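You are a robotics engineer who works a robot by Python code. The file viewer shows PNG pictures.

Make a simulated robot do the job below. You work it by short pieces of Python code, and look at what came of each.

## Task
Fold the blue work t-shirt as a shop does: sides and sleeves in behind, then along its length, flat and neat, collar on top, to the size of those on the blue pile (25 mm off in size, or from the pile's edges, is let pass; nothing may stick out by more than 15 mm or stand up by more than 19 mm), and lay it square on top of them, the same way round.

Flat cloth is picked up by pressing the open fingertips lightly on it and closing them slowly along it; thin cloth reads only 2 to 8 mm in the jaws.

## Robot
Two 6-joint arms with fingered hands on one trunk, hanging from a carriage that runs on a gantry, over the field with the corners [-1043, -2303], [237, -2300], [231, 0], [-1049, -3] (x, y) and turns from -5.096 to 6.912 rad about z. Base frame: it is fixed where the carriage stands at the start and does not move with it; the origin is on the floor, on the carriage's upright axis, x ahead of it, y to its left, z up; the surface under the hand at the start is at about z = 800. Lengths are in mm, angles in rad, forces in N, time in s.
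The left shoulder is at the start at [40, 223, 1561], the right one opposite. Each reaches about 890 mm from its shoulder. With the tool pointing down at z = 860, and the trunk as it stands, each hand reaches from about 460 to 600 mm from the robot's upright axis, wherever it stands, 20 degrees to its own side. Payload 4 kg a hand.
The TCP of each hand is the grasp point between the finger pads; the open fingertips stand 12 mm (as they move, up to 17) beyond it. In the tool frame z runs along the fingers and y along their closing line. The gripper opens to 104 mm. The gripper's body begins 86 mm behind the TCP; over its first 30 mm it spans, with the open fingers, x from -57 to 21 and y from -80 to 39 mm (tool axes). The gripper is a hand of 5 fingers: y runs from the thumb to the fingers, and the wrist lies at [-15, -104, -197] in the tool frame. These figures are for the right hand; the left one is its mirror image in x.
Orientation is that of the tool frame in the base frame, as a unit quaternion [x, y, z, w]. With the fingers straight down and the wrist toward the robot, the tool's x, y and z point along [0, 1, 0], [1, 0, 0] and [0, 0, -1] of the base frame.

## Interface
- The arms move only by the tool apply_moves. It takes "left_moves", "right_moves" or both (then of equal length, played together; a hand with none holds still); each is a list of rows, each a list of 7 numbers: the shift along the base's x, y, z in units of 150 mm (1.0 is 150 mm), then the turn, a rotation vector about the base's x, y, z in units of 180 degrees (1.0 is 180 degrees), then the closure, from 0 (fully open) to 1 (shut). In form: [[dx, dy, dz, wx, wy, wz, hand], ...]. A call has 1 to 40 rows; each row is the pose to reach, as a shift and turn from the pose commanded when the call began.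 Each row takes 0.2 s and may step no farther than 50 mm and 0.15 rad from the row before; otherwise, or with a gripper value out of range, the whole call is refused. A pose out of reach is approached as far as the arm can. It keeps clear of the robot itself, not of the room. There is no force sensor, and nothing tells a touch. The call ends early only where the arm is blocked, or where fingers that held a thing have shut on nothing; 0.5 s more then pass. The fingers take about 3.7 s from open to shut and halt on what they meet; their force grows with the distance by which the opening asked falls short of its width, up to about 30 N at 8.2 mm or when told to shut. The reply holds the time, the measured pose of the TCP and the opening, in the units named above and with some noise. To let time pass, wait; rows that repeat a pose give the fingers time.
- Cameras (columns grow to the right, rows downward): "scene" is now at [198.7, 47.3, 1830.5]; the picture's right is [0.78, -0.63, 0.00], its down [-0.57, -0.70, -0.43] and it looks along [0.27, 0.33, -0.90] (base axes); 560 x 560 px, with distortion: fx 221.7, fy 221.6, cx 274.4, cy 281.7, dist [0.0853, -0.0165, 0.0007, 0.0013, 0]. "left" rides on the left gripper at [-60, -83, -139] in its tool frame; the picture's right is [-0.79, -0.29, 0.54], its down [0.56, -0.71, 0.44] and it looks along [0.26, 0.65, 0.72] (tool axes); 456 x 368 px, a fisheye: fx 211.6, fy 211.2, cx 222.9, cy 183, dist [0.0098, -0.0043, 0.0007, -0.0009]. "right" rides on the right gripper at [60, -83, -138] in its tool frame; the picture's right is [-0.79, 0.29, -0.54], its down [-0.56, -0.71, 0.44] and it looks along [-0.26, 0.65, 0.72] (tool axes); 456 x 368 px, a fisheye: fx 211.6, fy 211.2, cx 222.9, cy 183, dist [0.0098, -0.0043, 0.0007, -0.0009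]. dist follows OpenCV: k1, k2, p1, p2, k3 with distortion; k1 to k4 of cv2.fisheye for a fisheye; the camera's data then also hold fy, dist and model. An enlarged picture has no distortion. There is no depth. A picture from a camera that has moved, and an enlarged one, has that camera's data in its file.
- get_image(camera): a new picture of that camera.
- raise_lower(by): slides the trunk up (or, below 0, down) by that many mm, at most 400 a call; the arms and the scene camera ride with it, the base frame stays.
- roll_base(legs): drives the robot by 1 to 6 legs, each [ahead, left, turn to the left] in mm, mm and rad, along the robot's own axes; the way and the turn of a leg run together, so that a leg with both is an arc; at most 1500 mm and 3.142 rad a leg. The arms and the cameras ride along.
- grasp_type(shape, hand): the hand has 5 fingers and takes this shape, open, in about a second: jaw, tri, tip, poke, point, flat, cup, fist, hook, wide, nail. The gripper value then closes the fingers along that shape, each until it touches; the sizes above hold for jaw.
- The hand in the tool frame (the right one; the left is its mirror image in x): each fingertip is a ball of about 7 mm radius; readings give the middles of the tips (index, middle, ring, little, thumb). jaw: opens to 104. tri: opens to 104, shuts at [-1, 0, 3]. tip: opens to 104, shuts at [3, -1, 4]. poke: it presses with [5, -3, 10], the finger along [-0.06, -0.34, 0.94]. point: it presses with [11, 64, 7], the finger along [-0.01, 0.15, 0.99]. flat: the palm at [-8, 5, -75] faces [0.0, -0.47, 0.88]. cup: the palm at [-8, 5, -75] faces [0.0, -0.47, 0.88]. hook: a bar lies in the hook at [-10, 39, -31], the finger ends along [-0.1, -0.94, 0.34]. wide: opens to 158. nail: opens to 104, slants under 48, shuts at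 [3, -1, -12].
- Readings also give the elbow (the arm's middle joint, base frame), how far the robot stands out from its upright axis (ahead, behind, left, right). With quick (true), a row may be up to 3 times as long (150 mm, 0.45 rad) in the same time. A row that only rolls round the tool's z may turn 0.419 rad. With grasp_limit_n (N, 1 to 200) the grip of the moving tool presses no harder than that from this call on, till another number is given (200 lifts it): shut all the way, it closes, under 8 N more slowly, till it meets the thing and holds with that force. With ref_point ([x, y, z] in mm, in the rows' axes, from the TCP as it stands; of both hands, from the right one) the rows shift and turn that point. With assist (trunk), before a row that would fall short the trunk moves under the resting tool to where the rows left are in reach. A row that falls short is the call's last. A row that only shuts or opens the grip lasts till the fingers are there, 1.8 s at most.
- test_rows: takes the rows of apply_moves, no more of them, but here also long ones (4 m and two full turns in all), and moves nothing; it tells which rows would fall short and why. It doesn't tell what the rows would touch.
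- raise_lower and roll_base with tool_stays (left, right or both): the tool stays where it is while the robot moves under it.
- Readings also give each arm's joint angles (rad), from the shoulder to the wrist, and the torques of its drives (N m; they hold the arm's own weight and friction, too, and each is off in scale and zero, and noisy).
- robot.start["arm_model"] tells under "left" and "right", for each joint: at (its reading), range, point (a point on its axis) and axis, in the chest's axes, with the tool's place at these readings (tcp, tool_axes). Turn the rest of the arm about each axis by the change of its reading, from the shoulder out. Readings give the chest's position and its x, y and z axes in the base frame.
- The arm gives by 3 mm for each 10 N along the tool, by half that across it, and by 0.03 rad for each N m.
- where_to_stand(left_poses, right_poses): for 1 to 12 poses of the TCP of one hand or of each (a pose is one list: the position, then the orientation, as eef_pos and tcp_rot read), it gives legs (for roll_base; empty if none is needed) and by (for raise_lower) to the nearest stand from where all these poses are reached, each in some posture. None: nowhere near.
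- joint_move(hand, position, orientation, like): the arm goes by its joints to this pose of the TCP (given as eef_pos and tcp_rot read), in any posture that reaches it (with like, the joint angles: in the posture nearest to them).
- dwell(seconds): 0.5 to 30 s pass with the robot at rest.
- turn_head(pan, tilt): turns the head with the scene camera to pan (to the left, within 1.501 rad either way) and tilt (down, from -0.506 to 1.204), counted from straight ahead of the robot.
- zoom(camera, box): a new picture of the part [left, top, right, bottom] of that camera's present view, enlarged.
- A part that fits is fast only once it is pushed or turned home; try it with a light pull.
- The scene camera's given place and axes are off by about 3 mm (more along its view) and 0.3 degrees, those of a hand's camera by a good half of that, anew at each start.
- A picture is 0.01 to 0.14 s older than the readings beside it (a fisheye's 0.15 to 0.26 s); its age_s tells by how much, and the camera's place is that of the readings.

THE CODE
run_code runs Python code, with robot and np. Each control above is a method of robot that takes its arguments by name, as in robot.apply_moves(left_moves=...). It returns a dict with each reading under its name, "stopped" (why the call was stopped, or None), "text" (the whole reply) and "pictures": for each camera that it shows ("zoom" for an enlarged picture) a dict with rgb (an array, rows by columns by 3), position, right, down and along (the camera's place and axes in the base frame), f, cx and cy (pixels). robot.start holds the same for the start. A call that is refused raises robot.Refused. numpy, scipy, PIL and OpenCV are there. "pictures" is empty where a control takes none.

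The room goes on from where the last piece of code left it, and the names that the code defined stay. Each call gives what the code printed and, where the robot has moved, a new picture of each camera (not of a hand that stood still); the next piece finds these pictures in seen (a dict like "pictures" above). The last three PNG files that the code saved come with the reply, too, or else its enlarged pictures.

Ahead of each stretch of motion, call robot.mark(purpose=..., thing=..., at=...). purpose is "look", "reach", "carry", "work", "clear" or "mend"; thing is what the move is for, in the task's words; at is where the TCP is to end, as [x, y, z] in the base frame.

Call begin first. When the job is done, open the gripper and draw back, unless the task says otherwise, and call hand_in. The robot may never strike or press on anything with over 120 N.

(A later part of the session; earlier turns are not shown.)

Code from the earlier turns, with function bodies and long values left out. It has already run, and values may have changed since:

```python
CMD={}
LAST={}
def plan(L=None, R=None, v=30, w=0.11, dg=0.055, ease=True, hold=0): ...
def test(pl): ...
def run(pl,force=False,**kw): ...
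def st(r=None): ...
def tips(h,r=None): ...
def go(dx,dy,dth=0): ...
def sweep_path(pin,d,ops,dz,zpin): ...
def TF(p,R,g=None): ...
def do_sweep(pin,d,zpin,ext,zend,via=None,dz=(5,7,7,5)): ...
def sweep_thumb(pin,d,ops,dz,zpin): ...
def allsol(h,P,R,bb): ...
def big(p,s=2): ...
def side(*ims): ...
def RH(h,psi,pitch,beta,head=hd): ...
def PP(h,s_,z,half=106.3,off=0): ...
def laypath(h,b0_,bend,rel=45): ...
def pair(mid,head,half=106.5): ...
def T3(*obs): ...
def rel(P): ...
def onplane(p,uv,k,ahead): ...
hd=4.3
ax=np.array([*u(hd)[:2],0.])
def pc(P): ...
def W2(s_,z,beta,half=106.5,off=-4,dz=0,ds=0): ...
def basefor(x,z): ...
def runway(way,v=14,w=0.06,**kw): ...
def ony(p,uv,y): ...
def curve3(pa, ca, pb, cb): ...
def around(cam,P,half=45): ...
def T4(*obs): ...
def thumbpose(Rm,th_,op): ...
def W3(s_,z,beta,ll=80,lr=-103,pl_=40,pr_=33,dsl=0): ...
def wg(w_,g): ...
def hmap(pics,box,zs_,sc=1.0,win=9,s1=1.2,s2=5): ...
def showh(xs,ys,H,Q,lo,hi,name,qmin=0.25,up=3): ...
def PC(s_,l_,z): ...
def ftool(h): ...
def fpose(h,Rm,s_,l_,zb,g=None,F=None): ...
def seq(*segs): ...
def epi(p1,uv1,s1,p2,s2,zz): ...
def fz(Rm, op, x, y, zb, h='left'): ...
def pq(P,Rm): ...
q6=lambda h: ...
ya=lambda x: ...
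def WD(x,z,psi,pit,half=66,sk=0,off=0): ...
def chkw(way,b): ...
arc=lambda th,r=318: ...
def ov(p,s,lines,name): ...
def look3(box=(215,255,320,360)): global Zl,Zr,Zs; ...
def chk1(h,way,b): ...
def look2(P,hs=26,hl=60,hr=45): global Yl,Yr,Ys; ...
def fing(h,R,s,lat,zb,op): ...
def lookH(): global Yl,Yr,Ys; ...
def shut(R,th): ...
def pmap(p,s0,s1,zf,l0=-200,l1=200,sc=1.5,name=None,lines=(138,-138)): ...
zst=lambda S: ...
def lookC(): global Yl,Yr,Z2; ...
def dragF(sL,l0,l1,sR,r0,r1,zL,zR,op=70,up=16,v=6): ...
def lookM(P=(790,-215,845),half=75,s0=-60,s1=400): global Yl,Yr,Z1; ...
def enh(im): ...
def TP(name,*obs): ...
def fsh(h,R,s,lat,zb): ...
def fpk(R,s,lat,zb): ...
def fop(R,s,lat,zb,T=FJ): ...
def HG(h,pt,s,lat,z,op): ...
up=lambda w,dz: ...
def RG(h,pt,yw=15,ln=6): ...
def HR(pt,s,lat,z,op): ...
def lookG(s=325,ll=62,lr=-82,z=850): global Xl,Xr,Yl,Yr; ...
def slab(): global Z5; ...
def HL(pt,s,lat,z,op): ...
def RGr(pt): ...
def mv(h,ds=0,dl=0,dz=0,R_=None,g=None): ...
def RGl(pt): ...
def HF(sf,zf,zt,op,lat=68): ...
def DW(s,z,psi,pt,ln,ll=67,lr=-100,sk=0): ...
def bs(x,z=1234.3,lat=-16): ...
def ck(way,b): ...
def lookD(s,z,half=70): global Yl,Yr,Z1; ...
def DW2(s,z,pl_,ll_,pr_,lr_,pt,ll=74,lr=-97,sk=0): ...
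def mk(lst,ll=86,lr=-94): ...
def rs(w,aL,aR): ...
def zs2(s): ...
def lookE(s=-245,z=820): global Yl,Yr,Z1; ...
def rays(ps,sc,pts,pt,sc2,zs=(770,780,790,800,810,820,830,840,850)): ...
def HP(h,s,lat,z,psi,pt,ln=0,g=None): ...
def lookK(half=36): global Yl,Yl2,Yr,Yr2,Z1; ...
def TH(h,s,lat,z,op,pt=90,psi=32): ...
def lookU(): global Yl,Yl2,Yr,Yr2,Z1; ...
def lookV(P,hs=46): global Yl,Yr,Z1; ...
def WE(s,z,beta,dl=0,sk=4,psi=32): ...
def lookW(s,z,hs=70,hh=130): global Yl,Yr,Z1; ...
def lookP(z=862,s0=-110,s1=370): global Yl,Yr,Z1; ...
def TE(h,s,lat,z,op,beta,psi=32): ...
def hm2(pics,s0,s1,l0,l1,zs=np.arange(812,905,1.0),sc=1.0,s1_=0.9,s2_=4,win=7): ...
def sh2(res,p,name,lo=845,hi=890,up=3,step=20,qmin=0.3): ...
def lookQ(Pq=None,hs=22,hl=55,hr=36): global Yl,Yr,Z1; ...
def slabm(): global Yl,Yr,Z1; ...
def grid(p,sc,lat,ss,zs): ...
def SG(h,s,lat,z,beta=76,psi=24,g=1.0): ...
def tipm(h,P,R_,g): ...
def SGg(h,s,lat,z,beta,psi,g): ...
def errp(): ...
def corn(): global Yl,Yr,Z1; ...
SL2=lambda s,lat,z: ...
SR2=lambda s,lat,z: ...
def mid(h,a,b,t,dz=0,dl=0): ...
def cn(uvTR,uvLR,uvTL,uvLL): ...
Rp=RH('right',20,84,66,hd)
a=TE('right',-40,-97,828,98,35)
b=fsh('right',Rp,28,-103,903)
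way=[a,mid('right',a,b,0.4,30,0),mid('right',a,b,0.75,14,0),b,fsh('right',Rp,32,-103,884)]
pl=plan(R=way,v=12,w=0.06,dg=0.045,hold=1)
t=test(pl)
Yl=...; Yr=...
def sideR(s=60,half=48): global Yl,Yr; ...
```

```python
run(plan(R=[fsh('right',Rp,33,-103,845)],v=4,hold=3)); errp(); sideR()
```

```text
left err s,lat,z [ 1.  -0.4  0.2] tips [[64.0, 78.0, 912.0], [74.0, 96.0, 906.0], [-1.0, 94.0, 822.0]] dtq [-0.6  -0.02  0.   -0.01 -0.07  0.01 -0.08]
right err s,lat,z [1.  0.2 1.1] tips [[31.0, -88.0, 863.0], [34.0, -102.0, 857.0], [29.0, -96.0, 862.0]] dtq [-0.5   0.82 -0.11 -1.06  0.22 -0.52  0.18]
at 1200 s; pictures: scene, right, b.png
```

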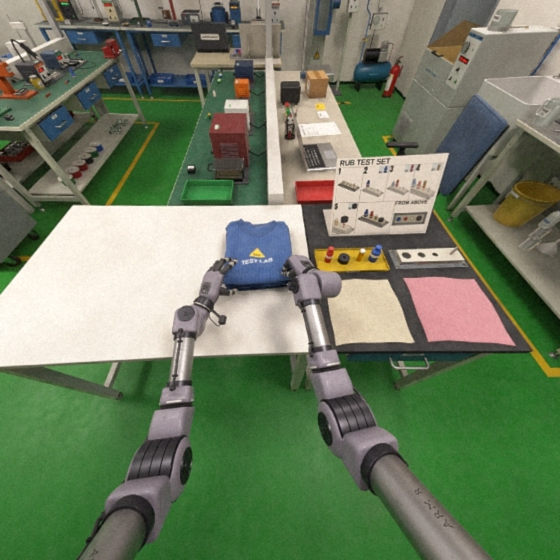

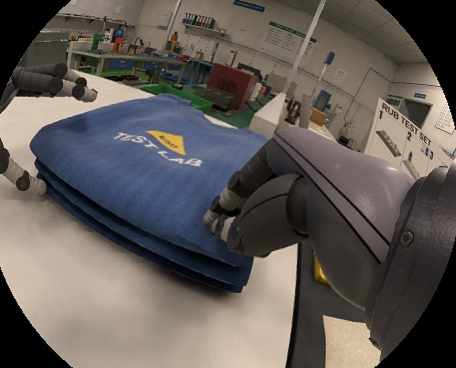

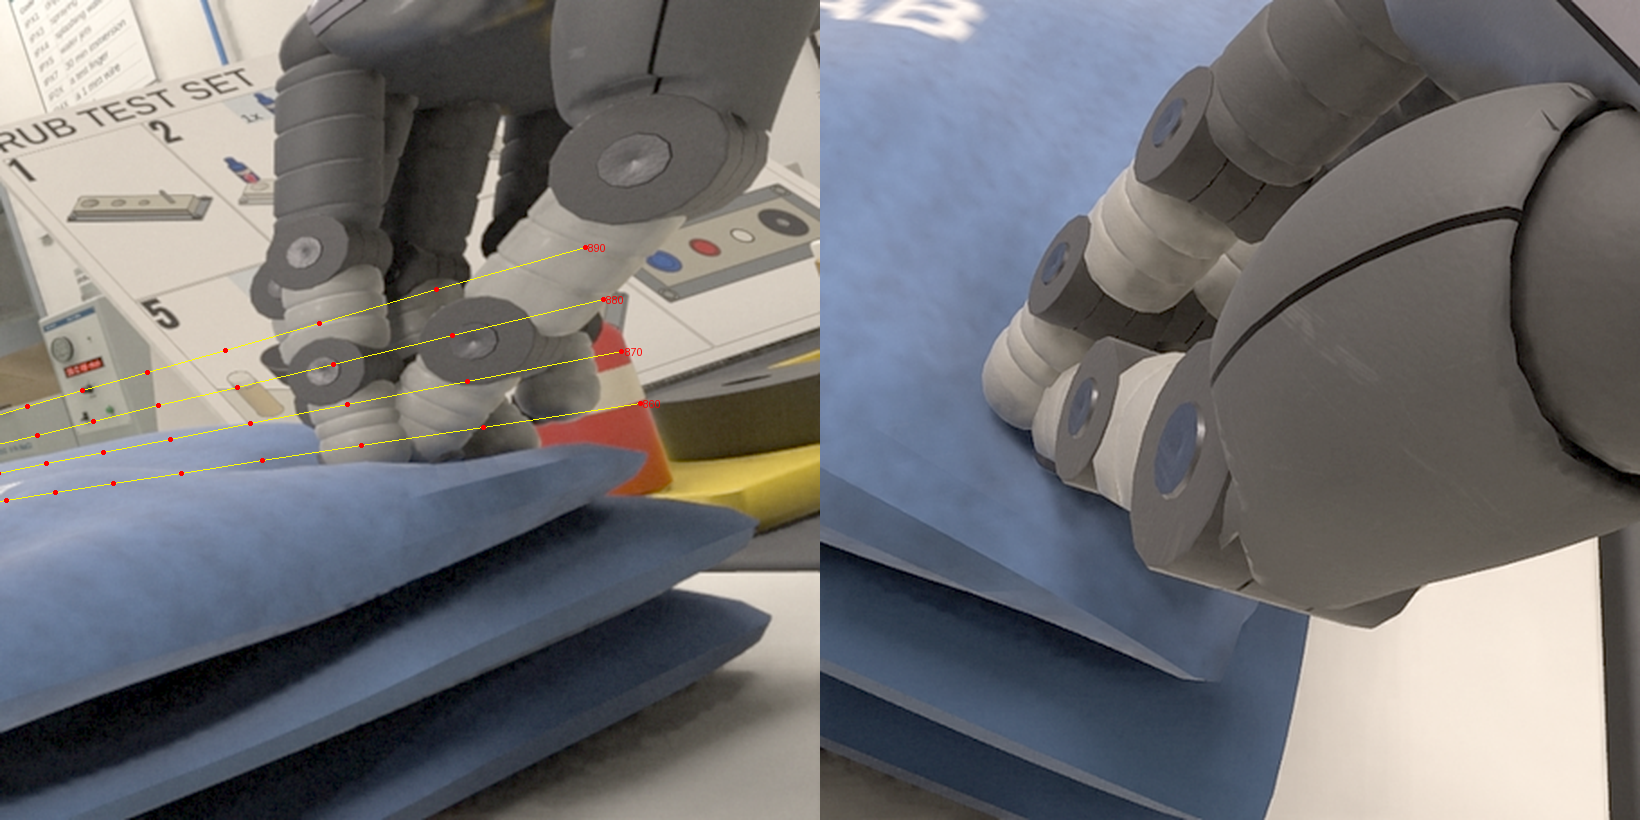

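```python
run(plan(R=[fsh('right',Rp,33,-103,842)],v=3,hold=8)); errp()
run(plan(R=[fsh('right',Rp,33,-103,870),fsh('right',Rp,50,-103,890)],v=7,hold=2)); errp(); sideR()
```

```text
left err s,lat,z [ 1.5 -0.8  0.6] tips [[65.0, 78.0, 912.0], [75.0, 96.0, 906.0], [-3.0, 94.0, 820.0]] dtq [-1.47  0.09 -0.14 -0.77 -0.12 -0.08 -0.08]
right err s,lat,z [ 1.7 -0.8  3. ] tips [[32.0, -89.0, 862.0], [35.0, -103.0, 856.0], [29.0, -96.0, 861.0]] dtq [-2.7  -0.2   0.35 -2.47  0.67 -0.88  0.05]
left err s,lat,z [ 1.  -0.3  0.3] tips [[64.0, 78.0, 912.0], [74.0, 96.0, 906.0], [-3.0, 95.0, 820.0]] dtq [-1.58  0.4   0.03 -0.88 -0.16 -0.11 -0.06]
right err s,lat,z [0.8 0.6 0.2] tips [[50.0, -86.0, 905.0], [51.0, -102.0, 901.0], [41.0, -96.0, 903.0]] dtq [ 1.23  0.79  0.43 -0.86  0.01  0.09  0.12]
at 1209 s; pictures: scene, right, left, b.png
```

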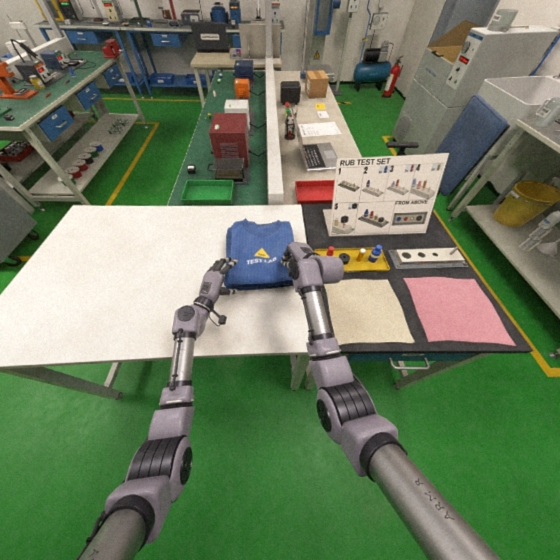

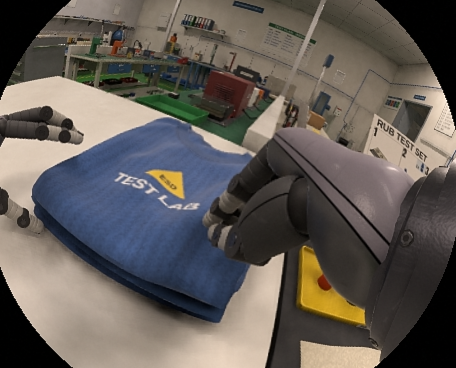

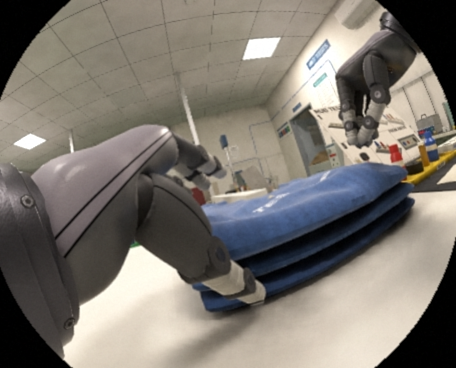

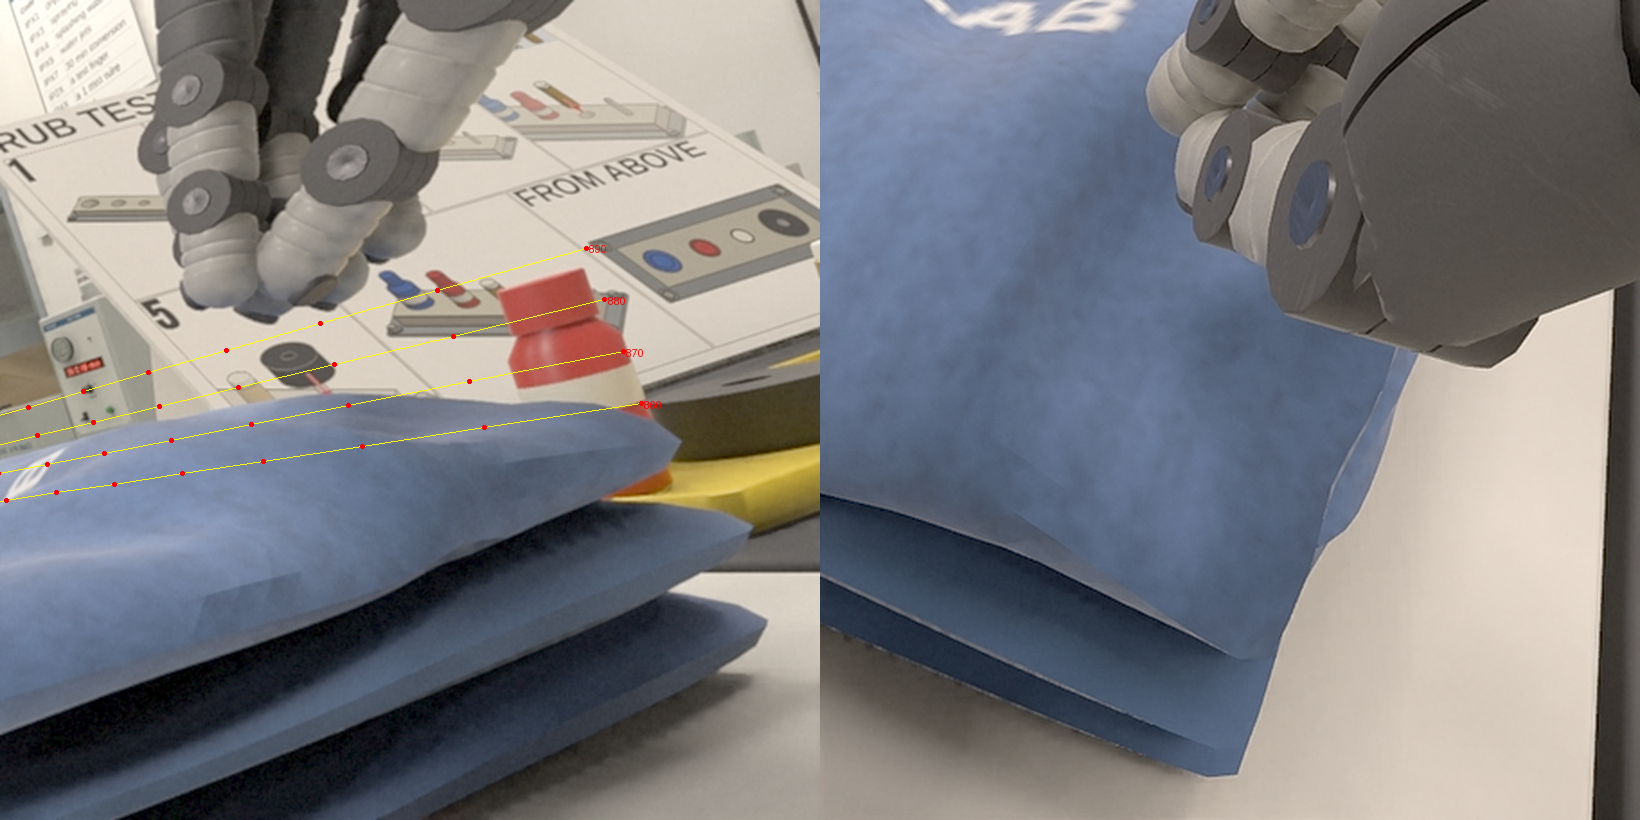

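```python
Z1=around('scene',PC(150,0,850),72)
side(big(Z1,1.7),pmap(Z1,-60,400,858,sc=2.0)).save('/tmp/a.png')
Yl=around('left',PC(120,0,860),130); Yr=around('right',PC(120,0,860),130)
side(big(Yl,1.8),big(Yr,1.8)).save('/tmp/b.png')
```

```text
at 1209 s; pictures: a.png, b.png
```

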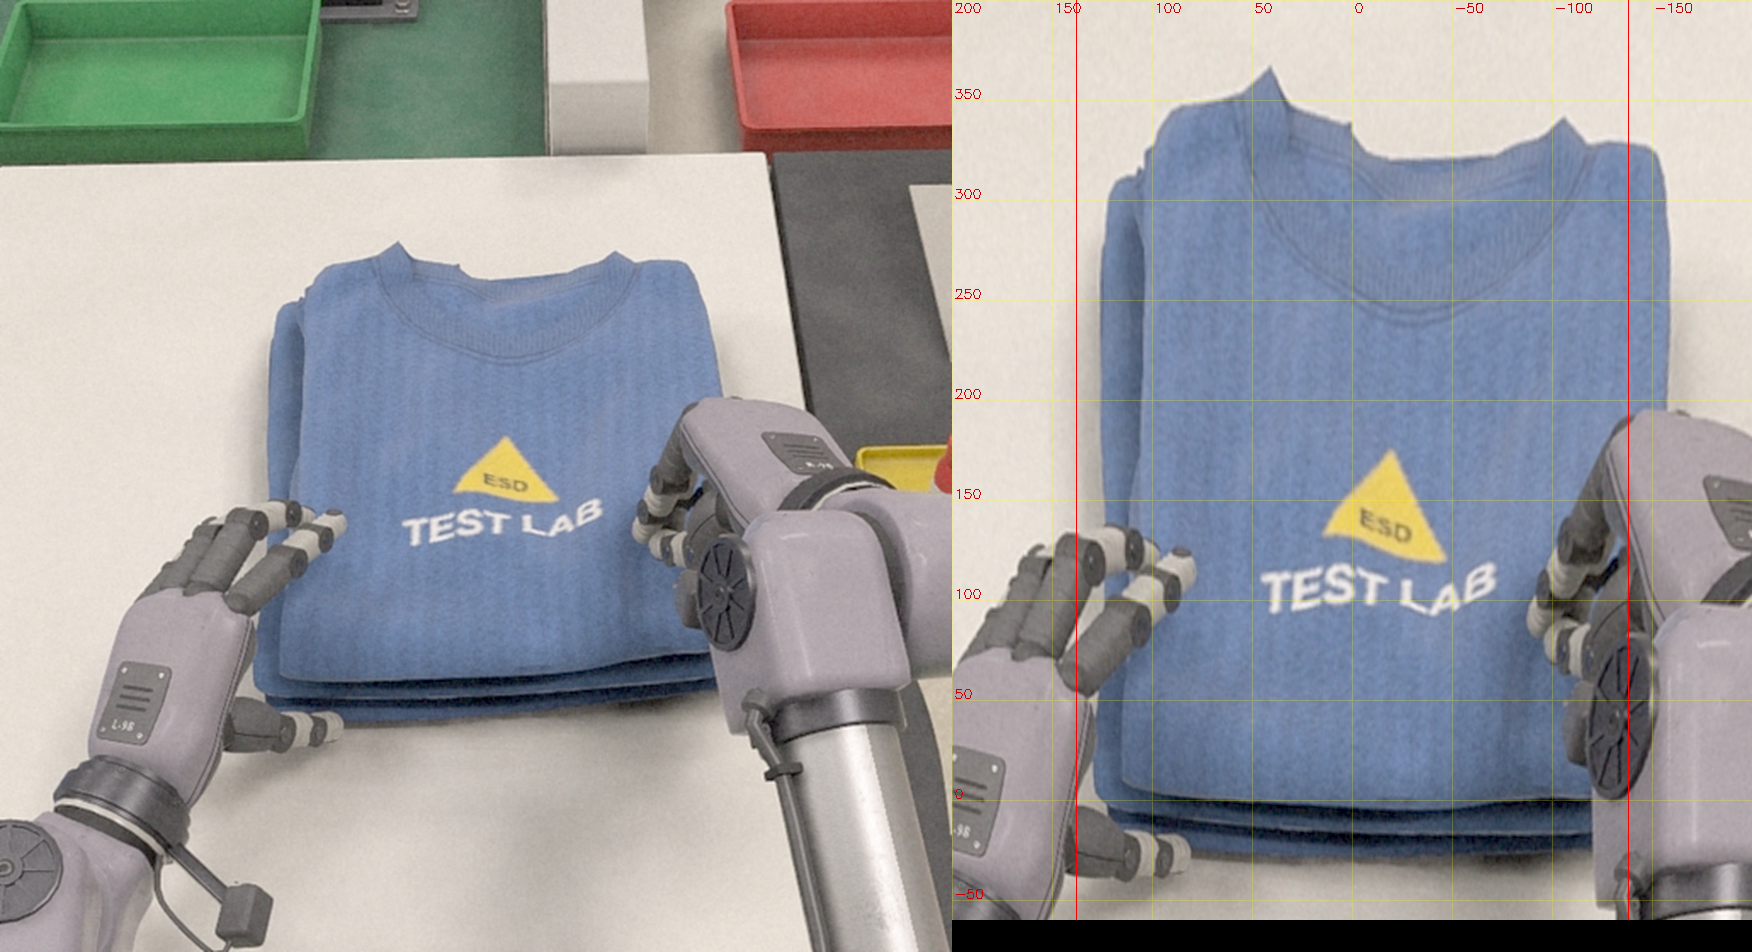

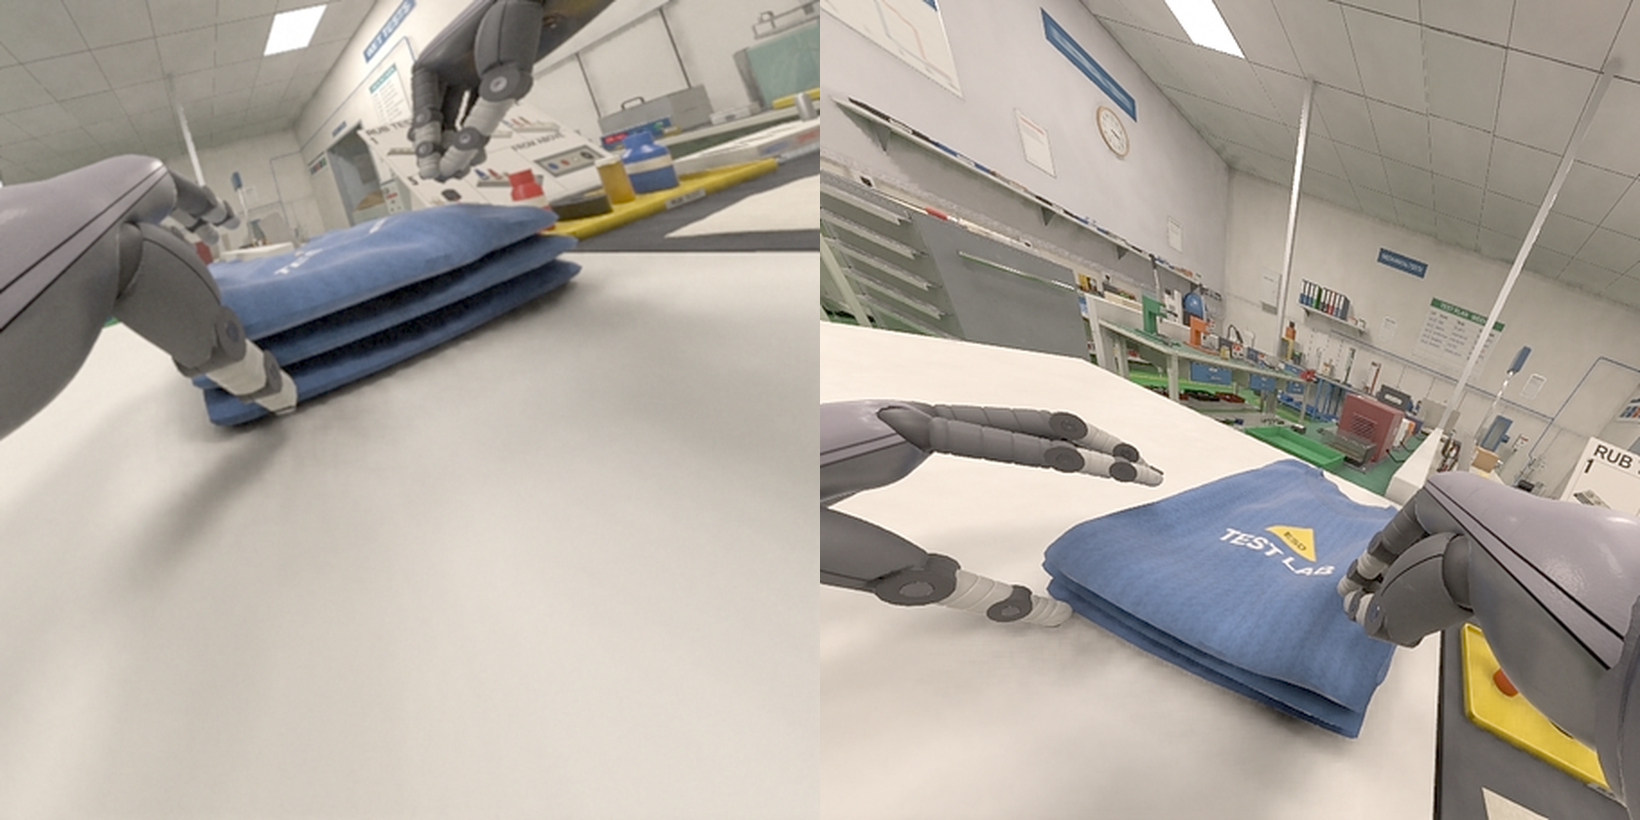

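```python
Rl=RH('left',20,84,66,hd)
aL=TE('left',-38,97,828,98,35); bL=fsh('left',Rl,58,80,900)
cR=(CMD['right']['P'],CMD['right']['R'],1.0); bR=SG('right',-120,-165,915,60,28)
wayL=[aL,mid('left',aL,bL,0.36,34,0),mid('left',aL,bL,0.72,16,0),bL]
wayR=[mid('right',cR,bR,t,dz) for t,dz in((0.12,8),(0.45,12),(0.78,6),(1,0))]
pl=plan(L=wayL,R=wayR,v=14,w=0.06,dg=0.05,hold=1); t=test(pl); print(len(pl['left']),t)
for i in range(0,len(pl['left']),2):
    print(i,[tuple(np.round(pc(t)).astype(int).tolist()) for t in tipm('left',*pl['left'][i])[[0,2,4]]])
ck([(fsh('left',Rl,208,80,845),SG('right',30,-165,915,60,28)),(fsh('left',Rl,208,100,845),SG('right',30,-165,915,60,28))],bs(56,lat=3))
```

```text
24 ['every row is in reach']
0 [(56, 80, 912), (73, 117, 903), (-11, 96, 820)]
2 [(30, 82, 916), (47, 118, 906), (-38, 98, 827)]
4 [(33, 80, 929), (49, 116, 919), (-34, 95, 851)]
6 [(38, 78, 940), (52, 114, 930), (-27, 93, 873)]
8 [(42, 76, 947), (55, 112, 937), (-18, 90, 890)]
10 [(46, 74, 945), (57, 109, 936), (-10, 87, 898)]
12 [(49, 73, 940), (59, 107, 931), (-2, 84, 902)]
14 [(52, 71, 934), (60, 105, 926), (8, 82, 905)]
16 [(54, 69, 929), (61, 102, 921), (17, 79, 908)]
18 [(56, 68, 924), (62, 100, 917), (27, 76, 910)]
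20 [(57, 66, 920), (62, 98, 913), (37, 73, 911)]
22 [(58, 64, 917), (62, 96, 911), (44, 71, 911)]
left (201,861) e0 q1 0.71 q2 -0.24 q4 1.00 q6 -0.74 | (201,861) e0 q1 0.70 q2 -0.21 q4 1.03 q6 -0.76
right (24,913) e0 q1 0.16 q2 0.03 q4 2.01 q6 -1.08 | (24,913) e0 q1 0.16 q2 0.03 q4 2.01 q6 -1.08
at 1209 s; pictures: scene
```

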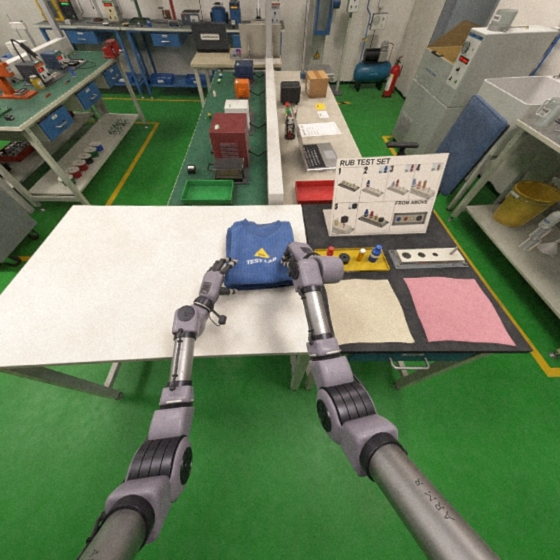

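```python
robot.mark(purpose='mend',thing='blue work t-shirt (slid to the right on the pile)',at=[float(x) for x in fsh('left',Rl,208,80,900)[0]])
run(pl); go(*(150*ax[:2])); st()
T0={h:np.array(LAST[h+'_joint torques']) for h in('left','right')}; errp()
def top(z=858):
    global Z1,Yl,Yr
    Z1=around('scene',PC(165,0,850),88)
    side(big(Z1,1.7),pmap(Z1,-60,400,z,sc=2.0)).save('/tmp/a.png')
    Yl=around('left',PC(260,100,855),70); Yr=around('right',PC(150,-135,850),60)
    side(big(Yl,1.8),big(Yr,1.8)).save('/tmp/b.png')
top()
```

```text
left pos [801.5, -138.2, 916.5] err [0. 0. 0.] open 0.0 q [0.731, -0.253, 0.0, 1.134, 0.065, -0.887, 0.087] tq [24.07, -3.91, 0.21, 11.97, -0.86, 1.0, 0.01]
right pos [643.0, -394.9, 913.2] err [0. 0. 0.] open 0.0 q [0.166, 0.023, 0.0, 1.998, 0.489, -1.094, 0.042] tq [9.29, 0.8, -0.19, 6.53, -0.38, 1.22, 0.17]
base [ 5.7400e+01 -2.6260e+02  7.0000e-02  1.2343e+03] t 1216.1
left err s,lat,z [0. 0. 0.] tips [[208.0, 65.0, 916.0], [209.0, 79.0, 911.0], [198.0, 71.0, 912.0]] dtq [0. 0. 0. 0. 0. 0. 0.]
right err s,lat,z [0. 0. 0.] tips [[28.0, -165.0, 913.0], [33.0, -179.0, 907.0], [21.0, -174.0, 909.0]] dtq [0. 0. 0. 0. 0. 0. 0.]
at 1216 s; pictures: scene, right, left, a.png, b.png
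```

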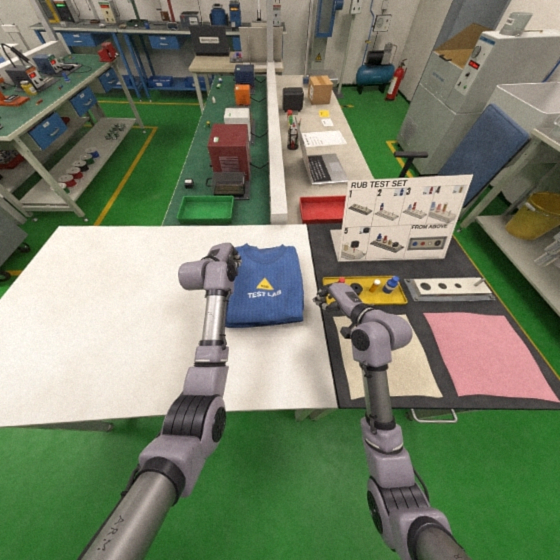

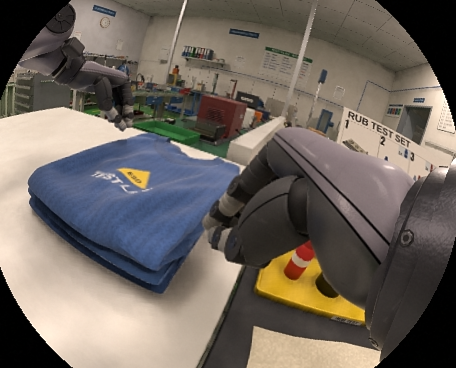

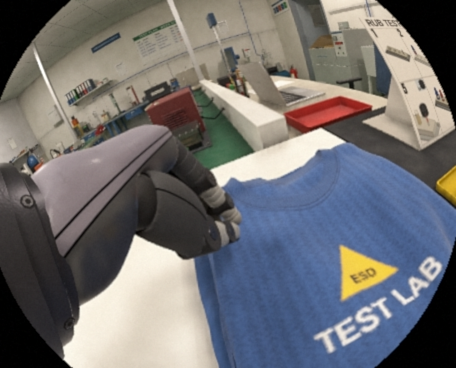

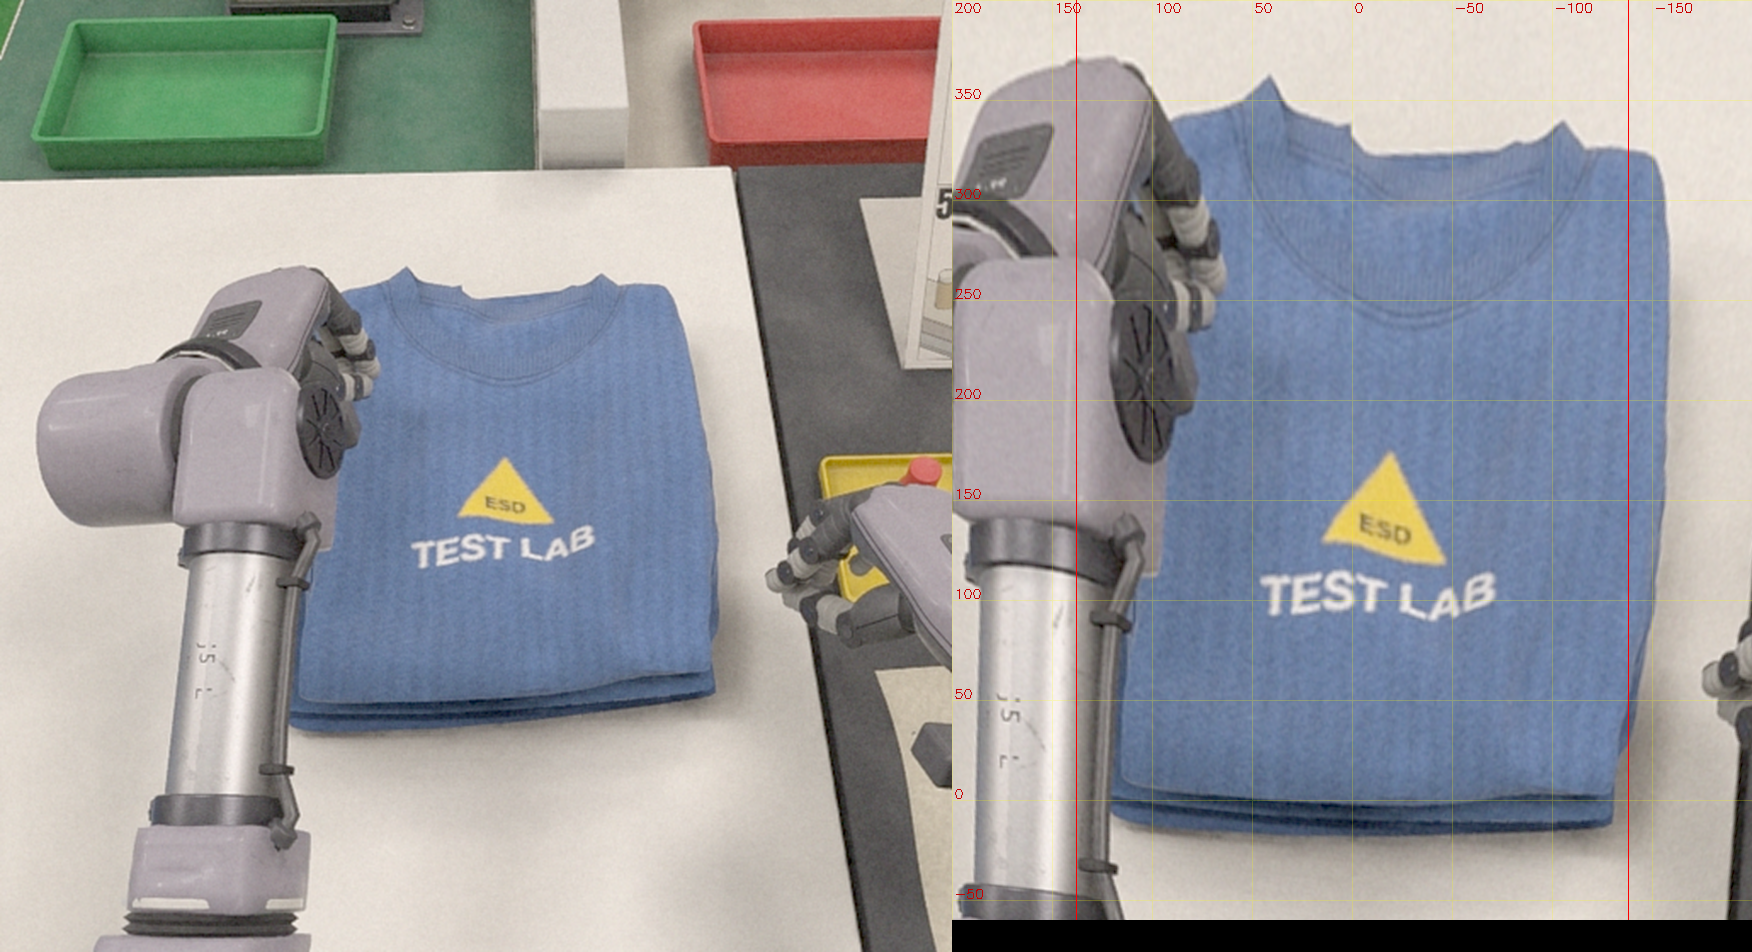

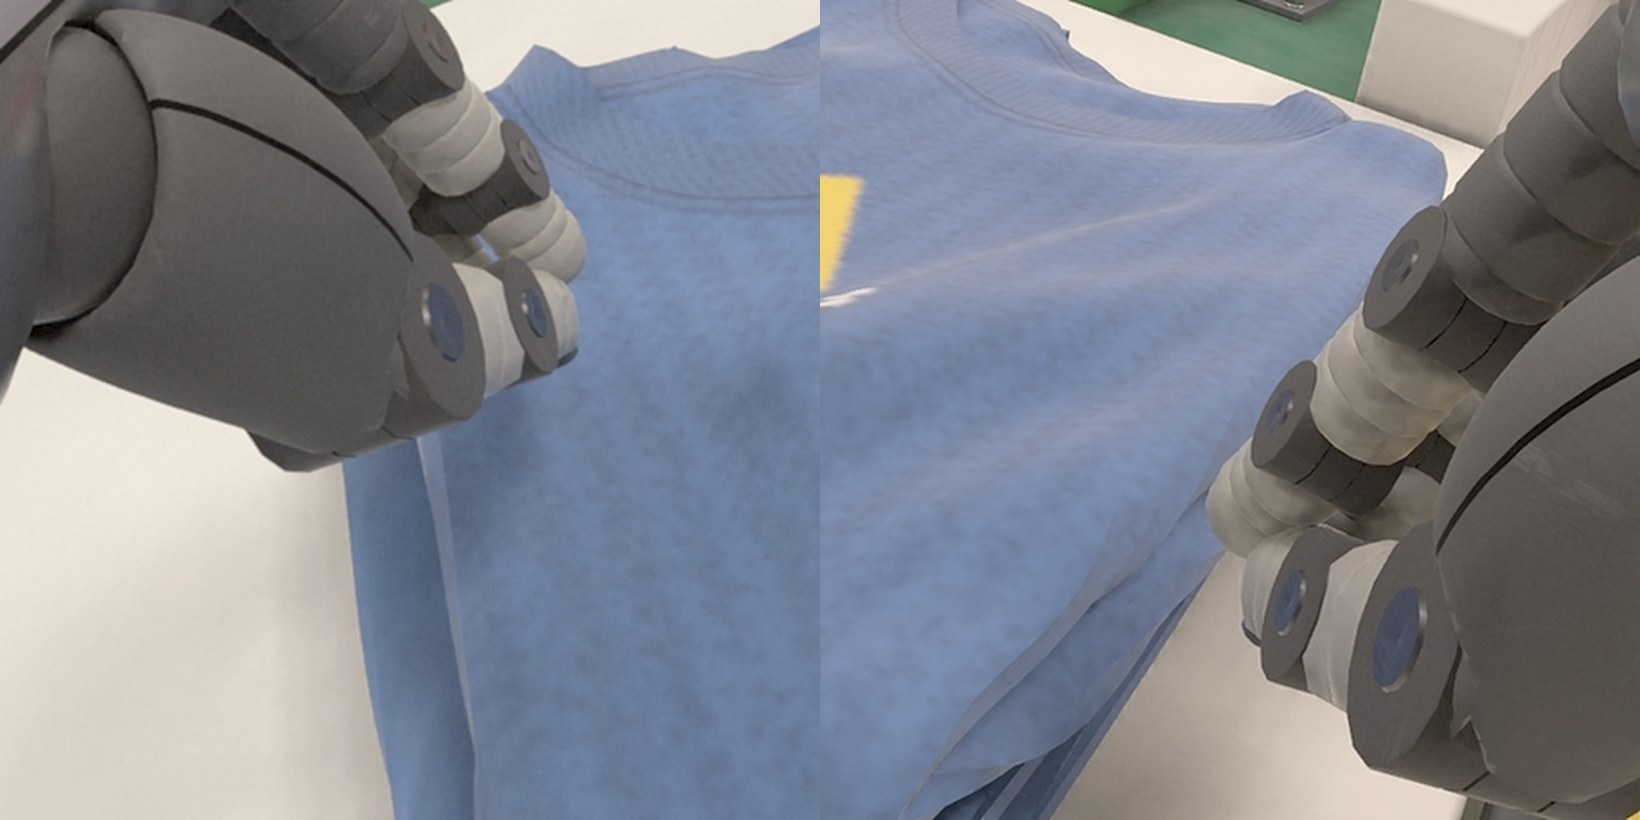

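```python
robot.mark(purpose='mend',thing='blue work t-shirt (slide it back to the left)',at=[float(x) for x in fsh('left',Rl,212,88,847)[0]])
run(plan(L=[fsh('left',Rl,212,70,880),fsh('left',Rl,212,70,849)],v=8,hold=1)); errp(); top()
```

```text
left err s,lat,z [0.5 0.1 0.8] tips [[210.0, 55.0, 866.0], [210.0, 70.0, 860.0], [206.0, 62.0, 864.0]] dtq [-1.76 -0.16 -0.29 -1.21 -0.09 -0.43 -0.02]
right err s,lat,z [ 0.3 -0.   0. ] tips [[28.0, -166.0, 913.0], [34.0, -179.0, 907.0], [22.0, -174.0, 909.0]] dtq [-0.27 -0.16 -0.44  0.24  0.03 -0.17  0.  ]
at 1220 s; pictures: scene, left, a.png, b.png
```

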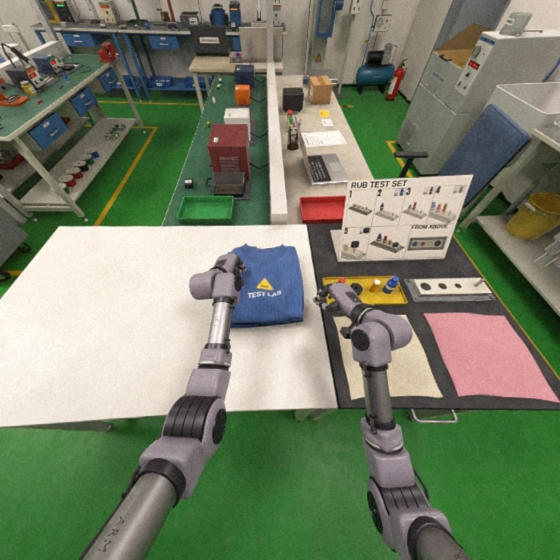

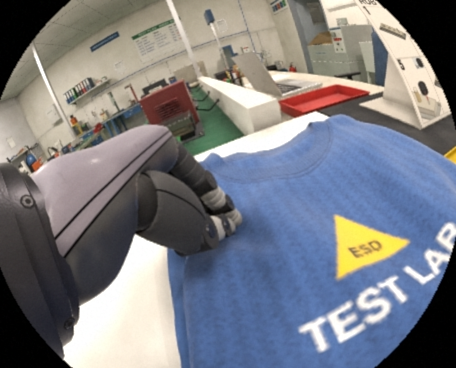

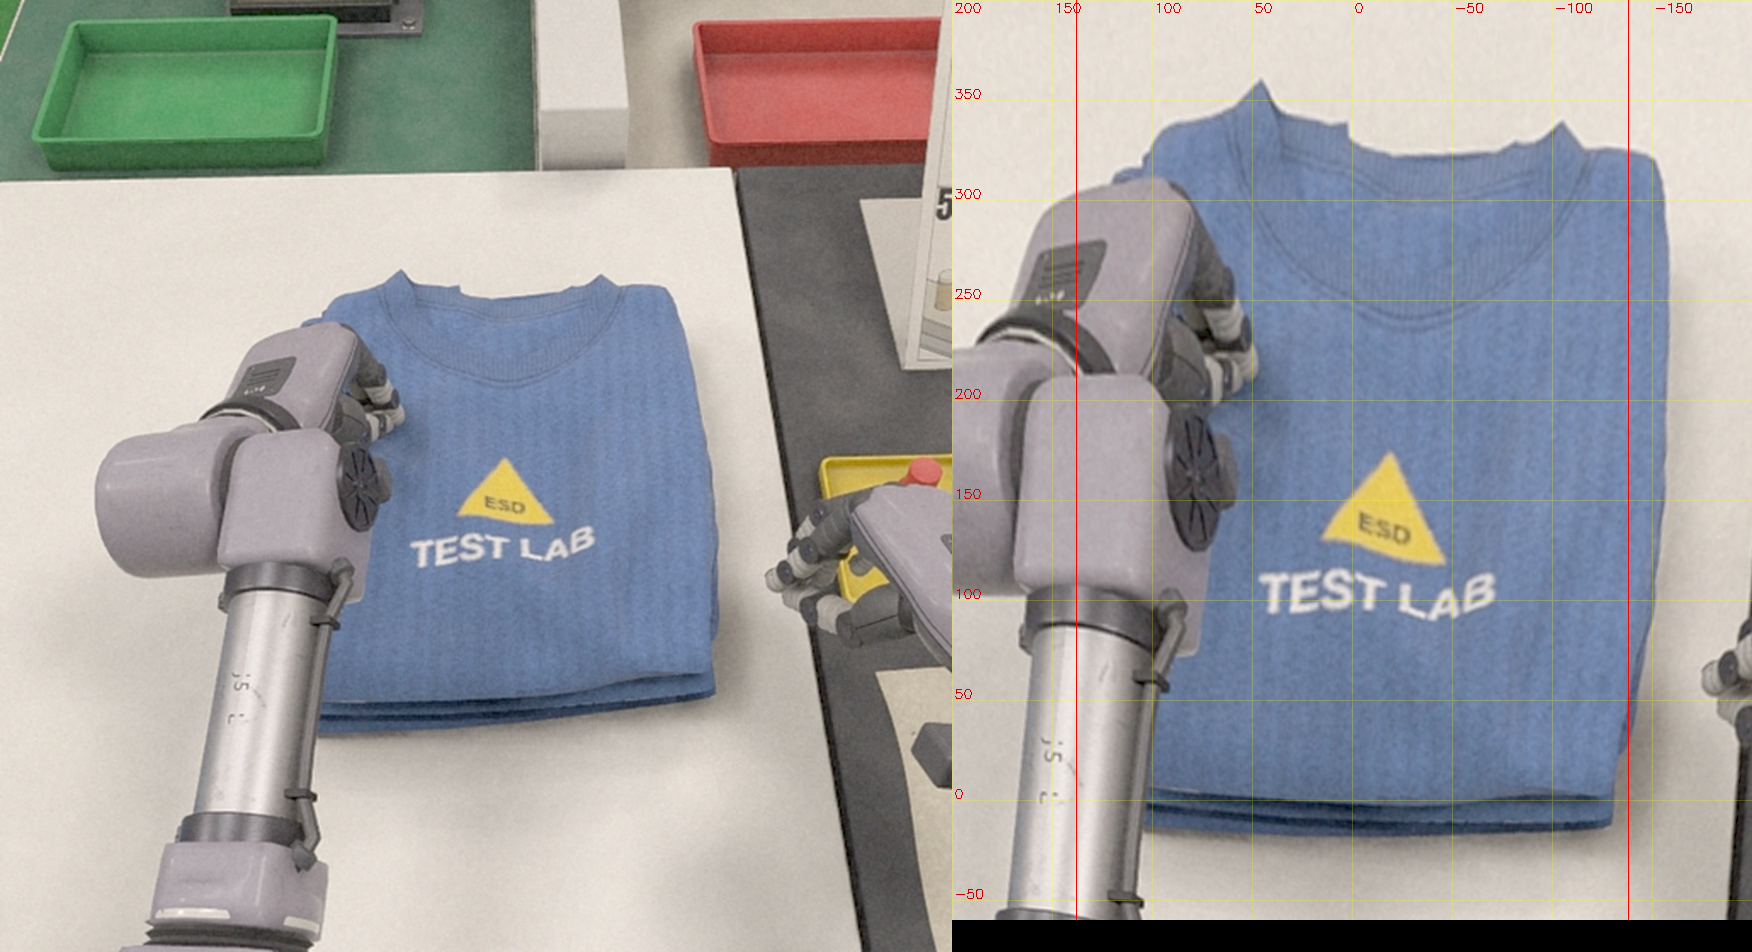

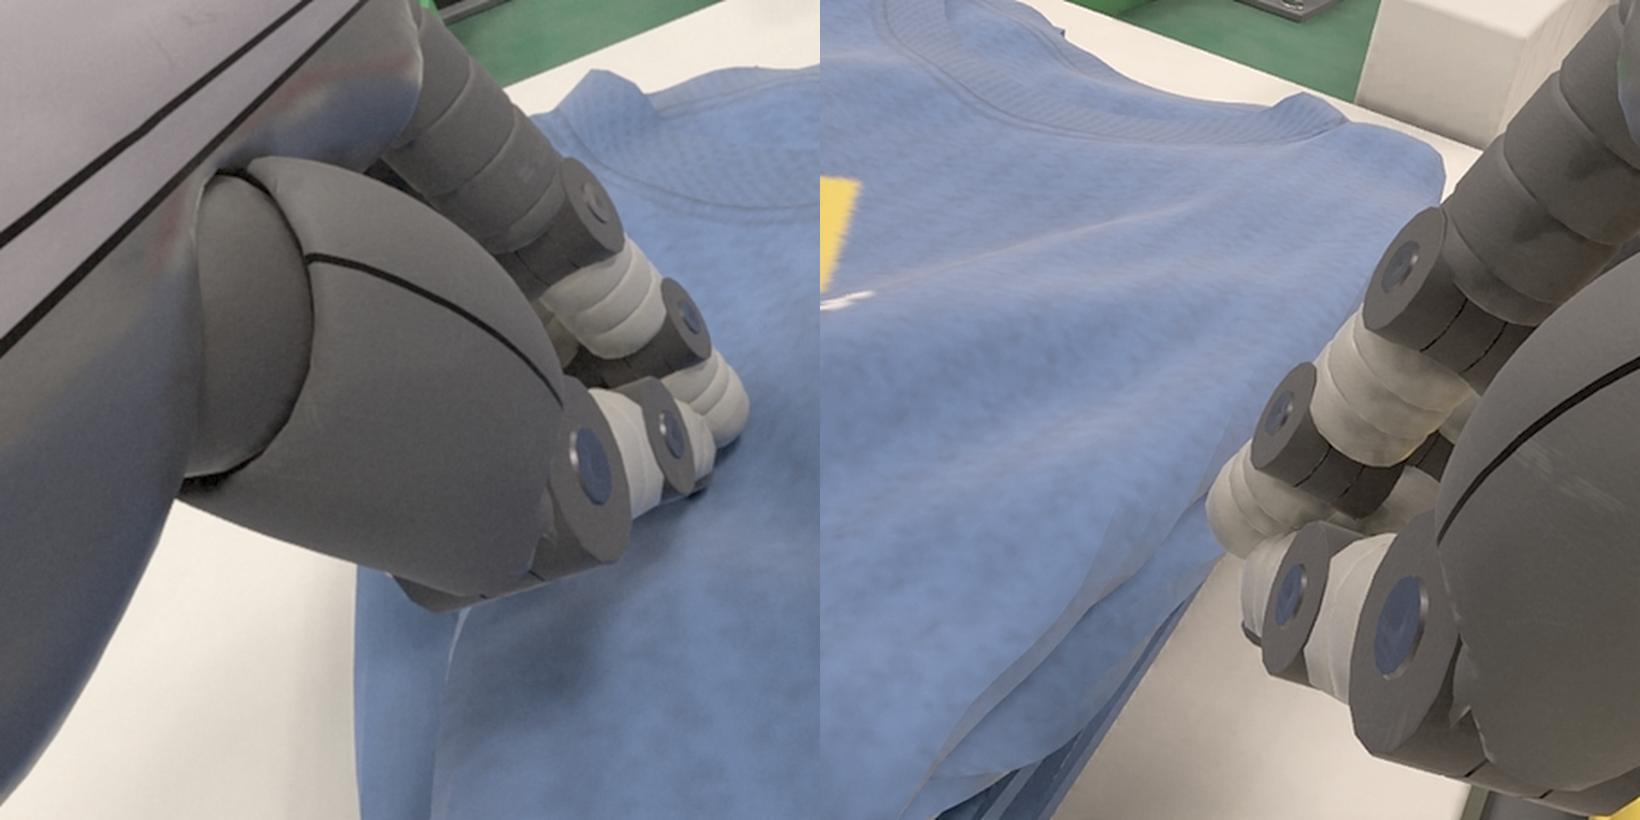

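```python
run(plan(L=[fsh('left',Rl,212,82,848.5)],v=3,hold=1)); errp(); top()
```

```text
left err s,lat,z [ 0.3 -0.3  0.8] tips [[210.0, 67.0, 865.0], [210.0, 81.0, 859.0], [205.0, 75.0, 863.0]] dtq [-1.05  1.35 -0.03 -1.14 -0.21 -0.21 -0.03]
right err s,lat,z [ 0.2 -0.   0. ] tips [[29.0, -164.0, 914.0], [33.0, -179.0, 907.0], [22.0, -174.0, 910.0]] dtq [ 0.33 -0.68  0.16 -0.44  0.   -0.07 -0.05]
at 1226 s; pictures: scene, left, a.png, b.png
```

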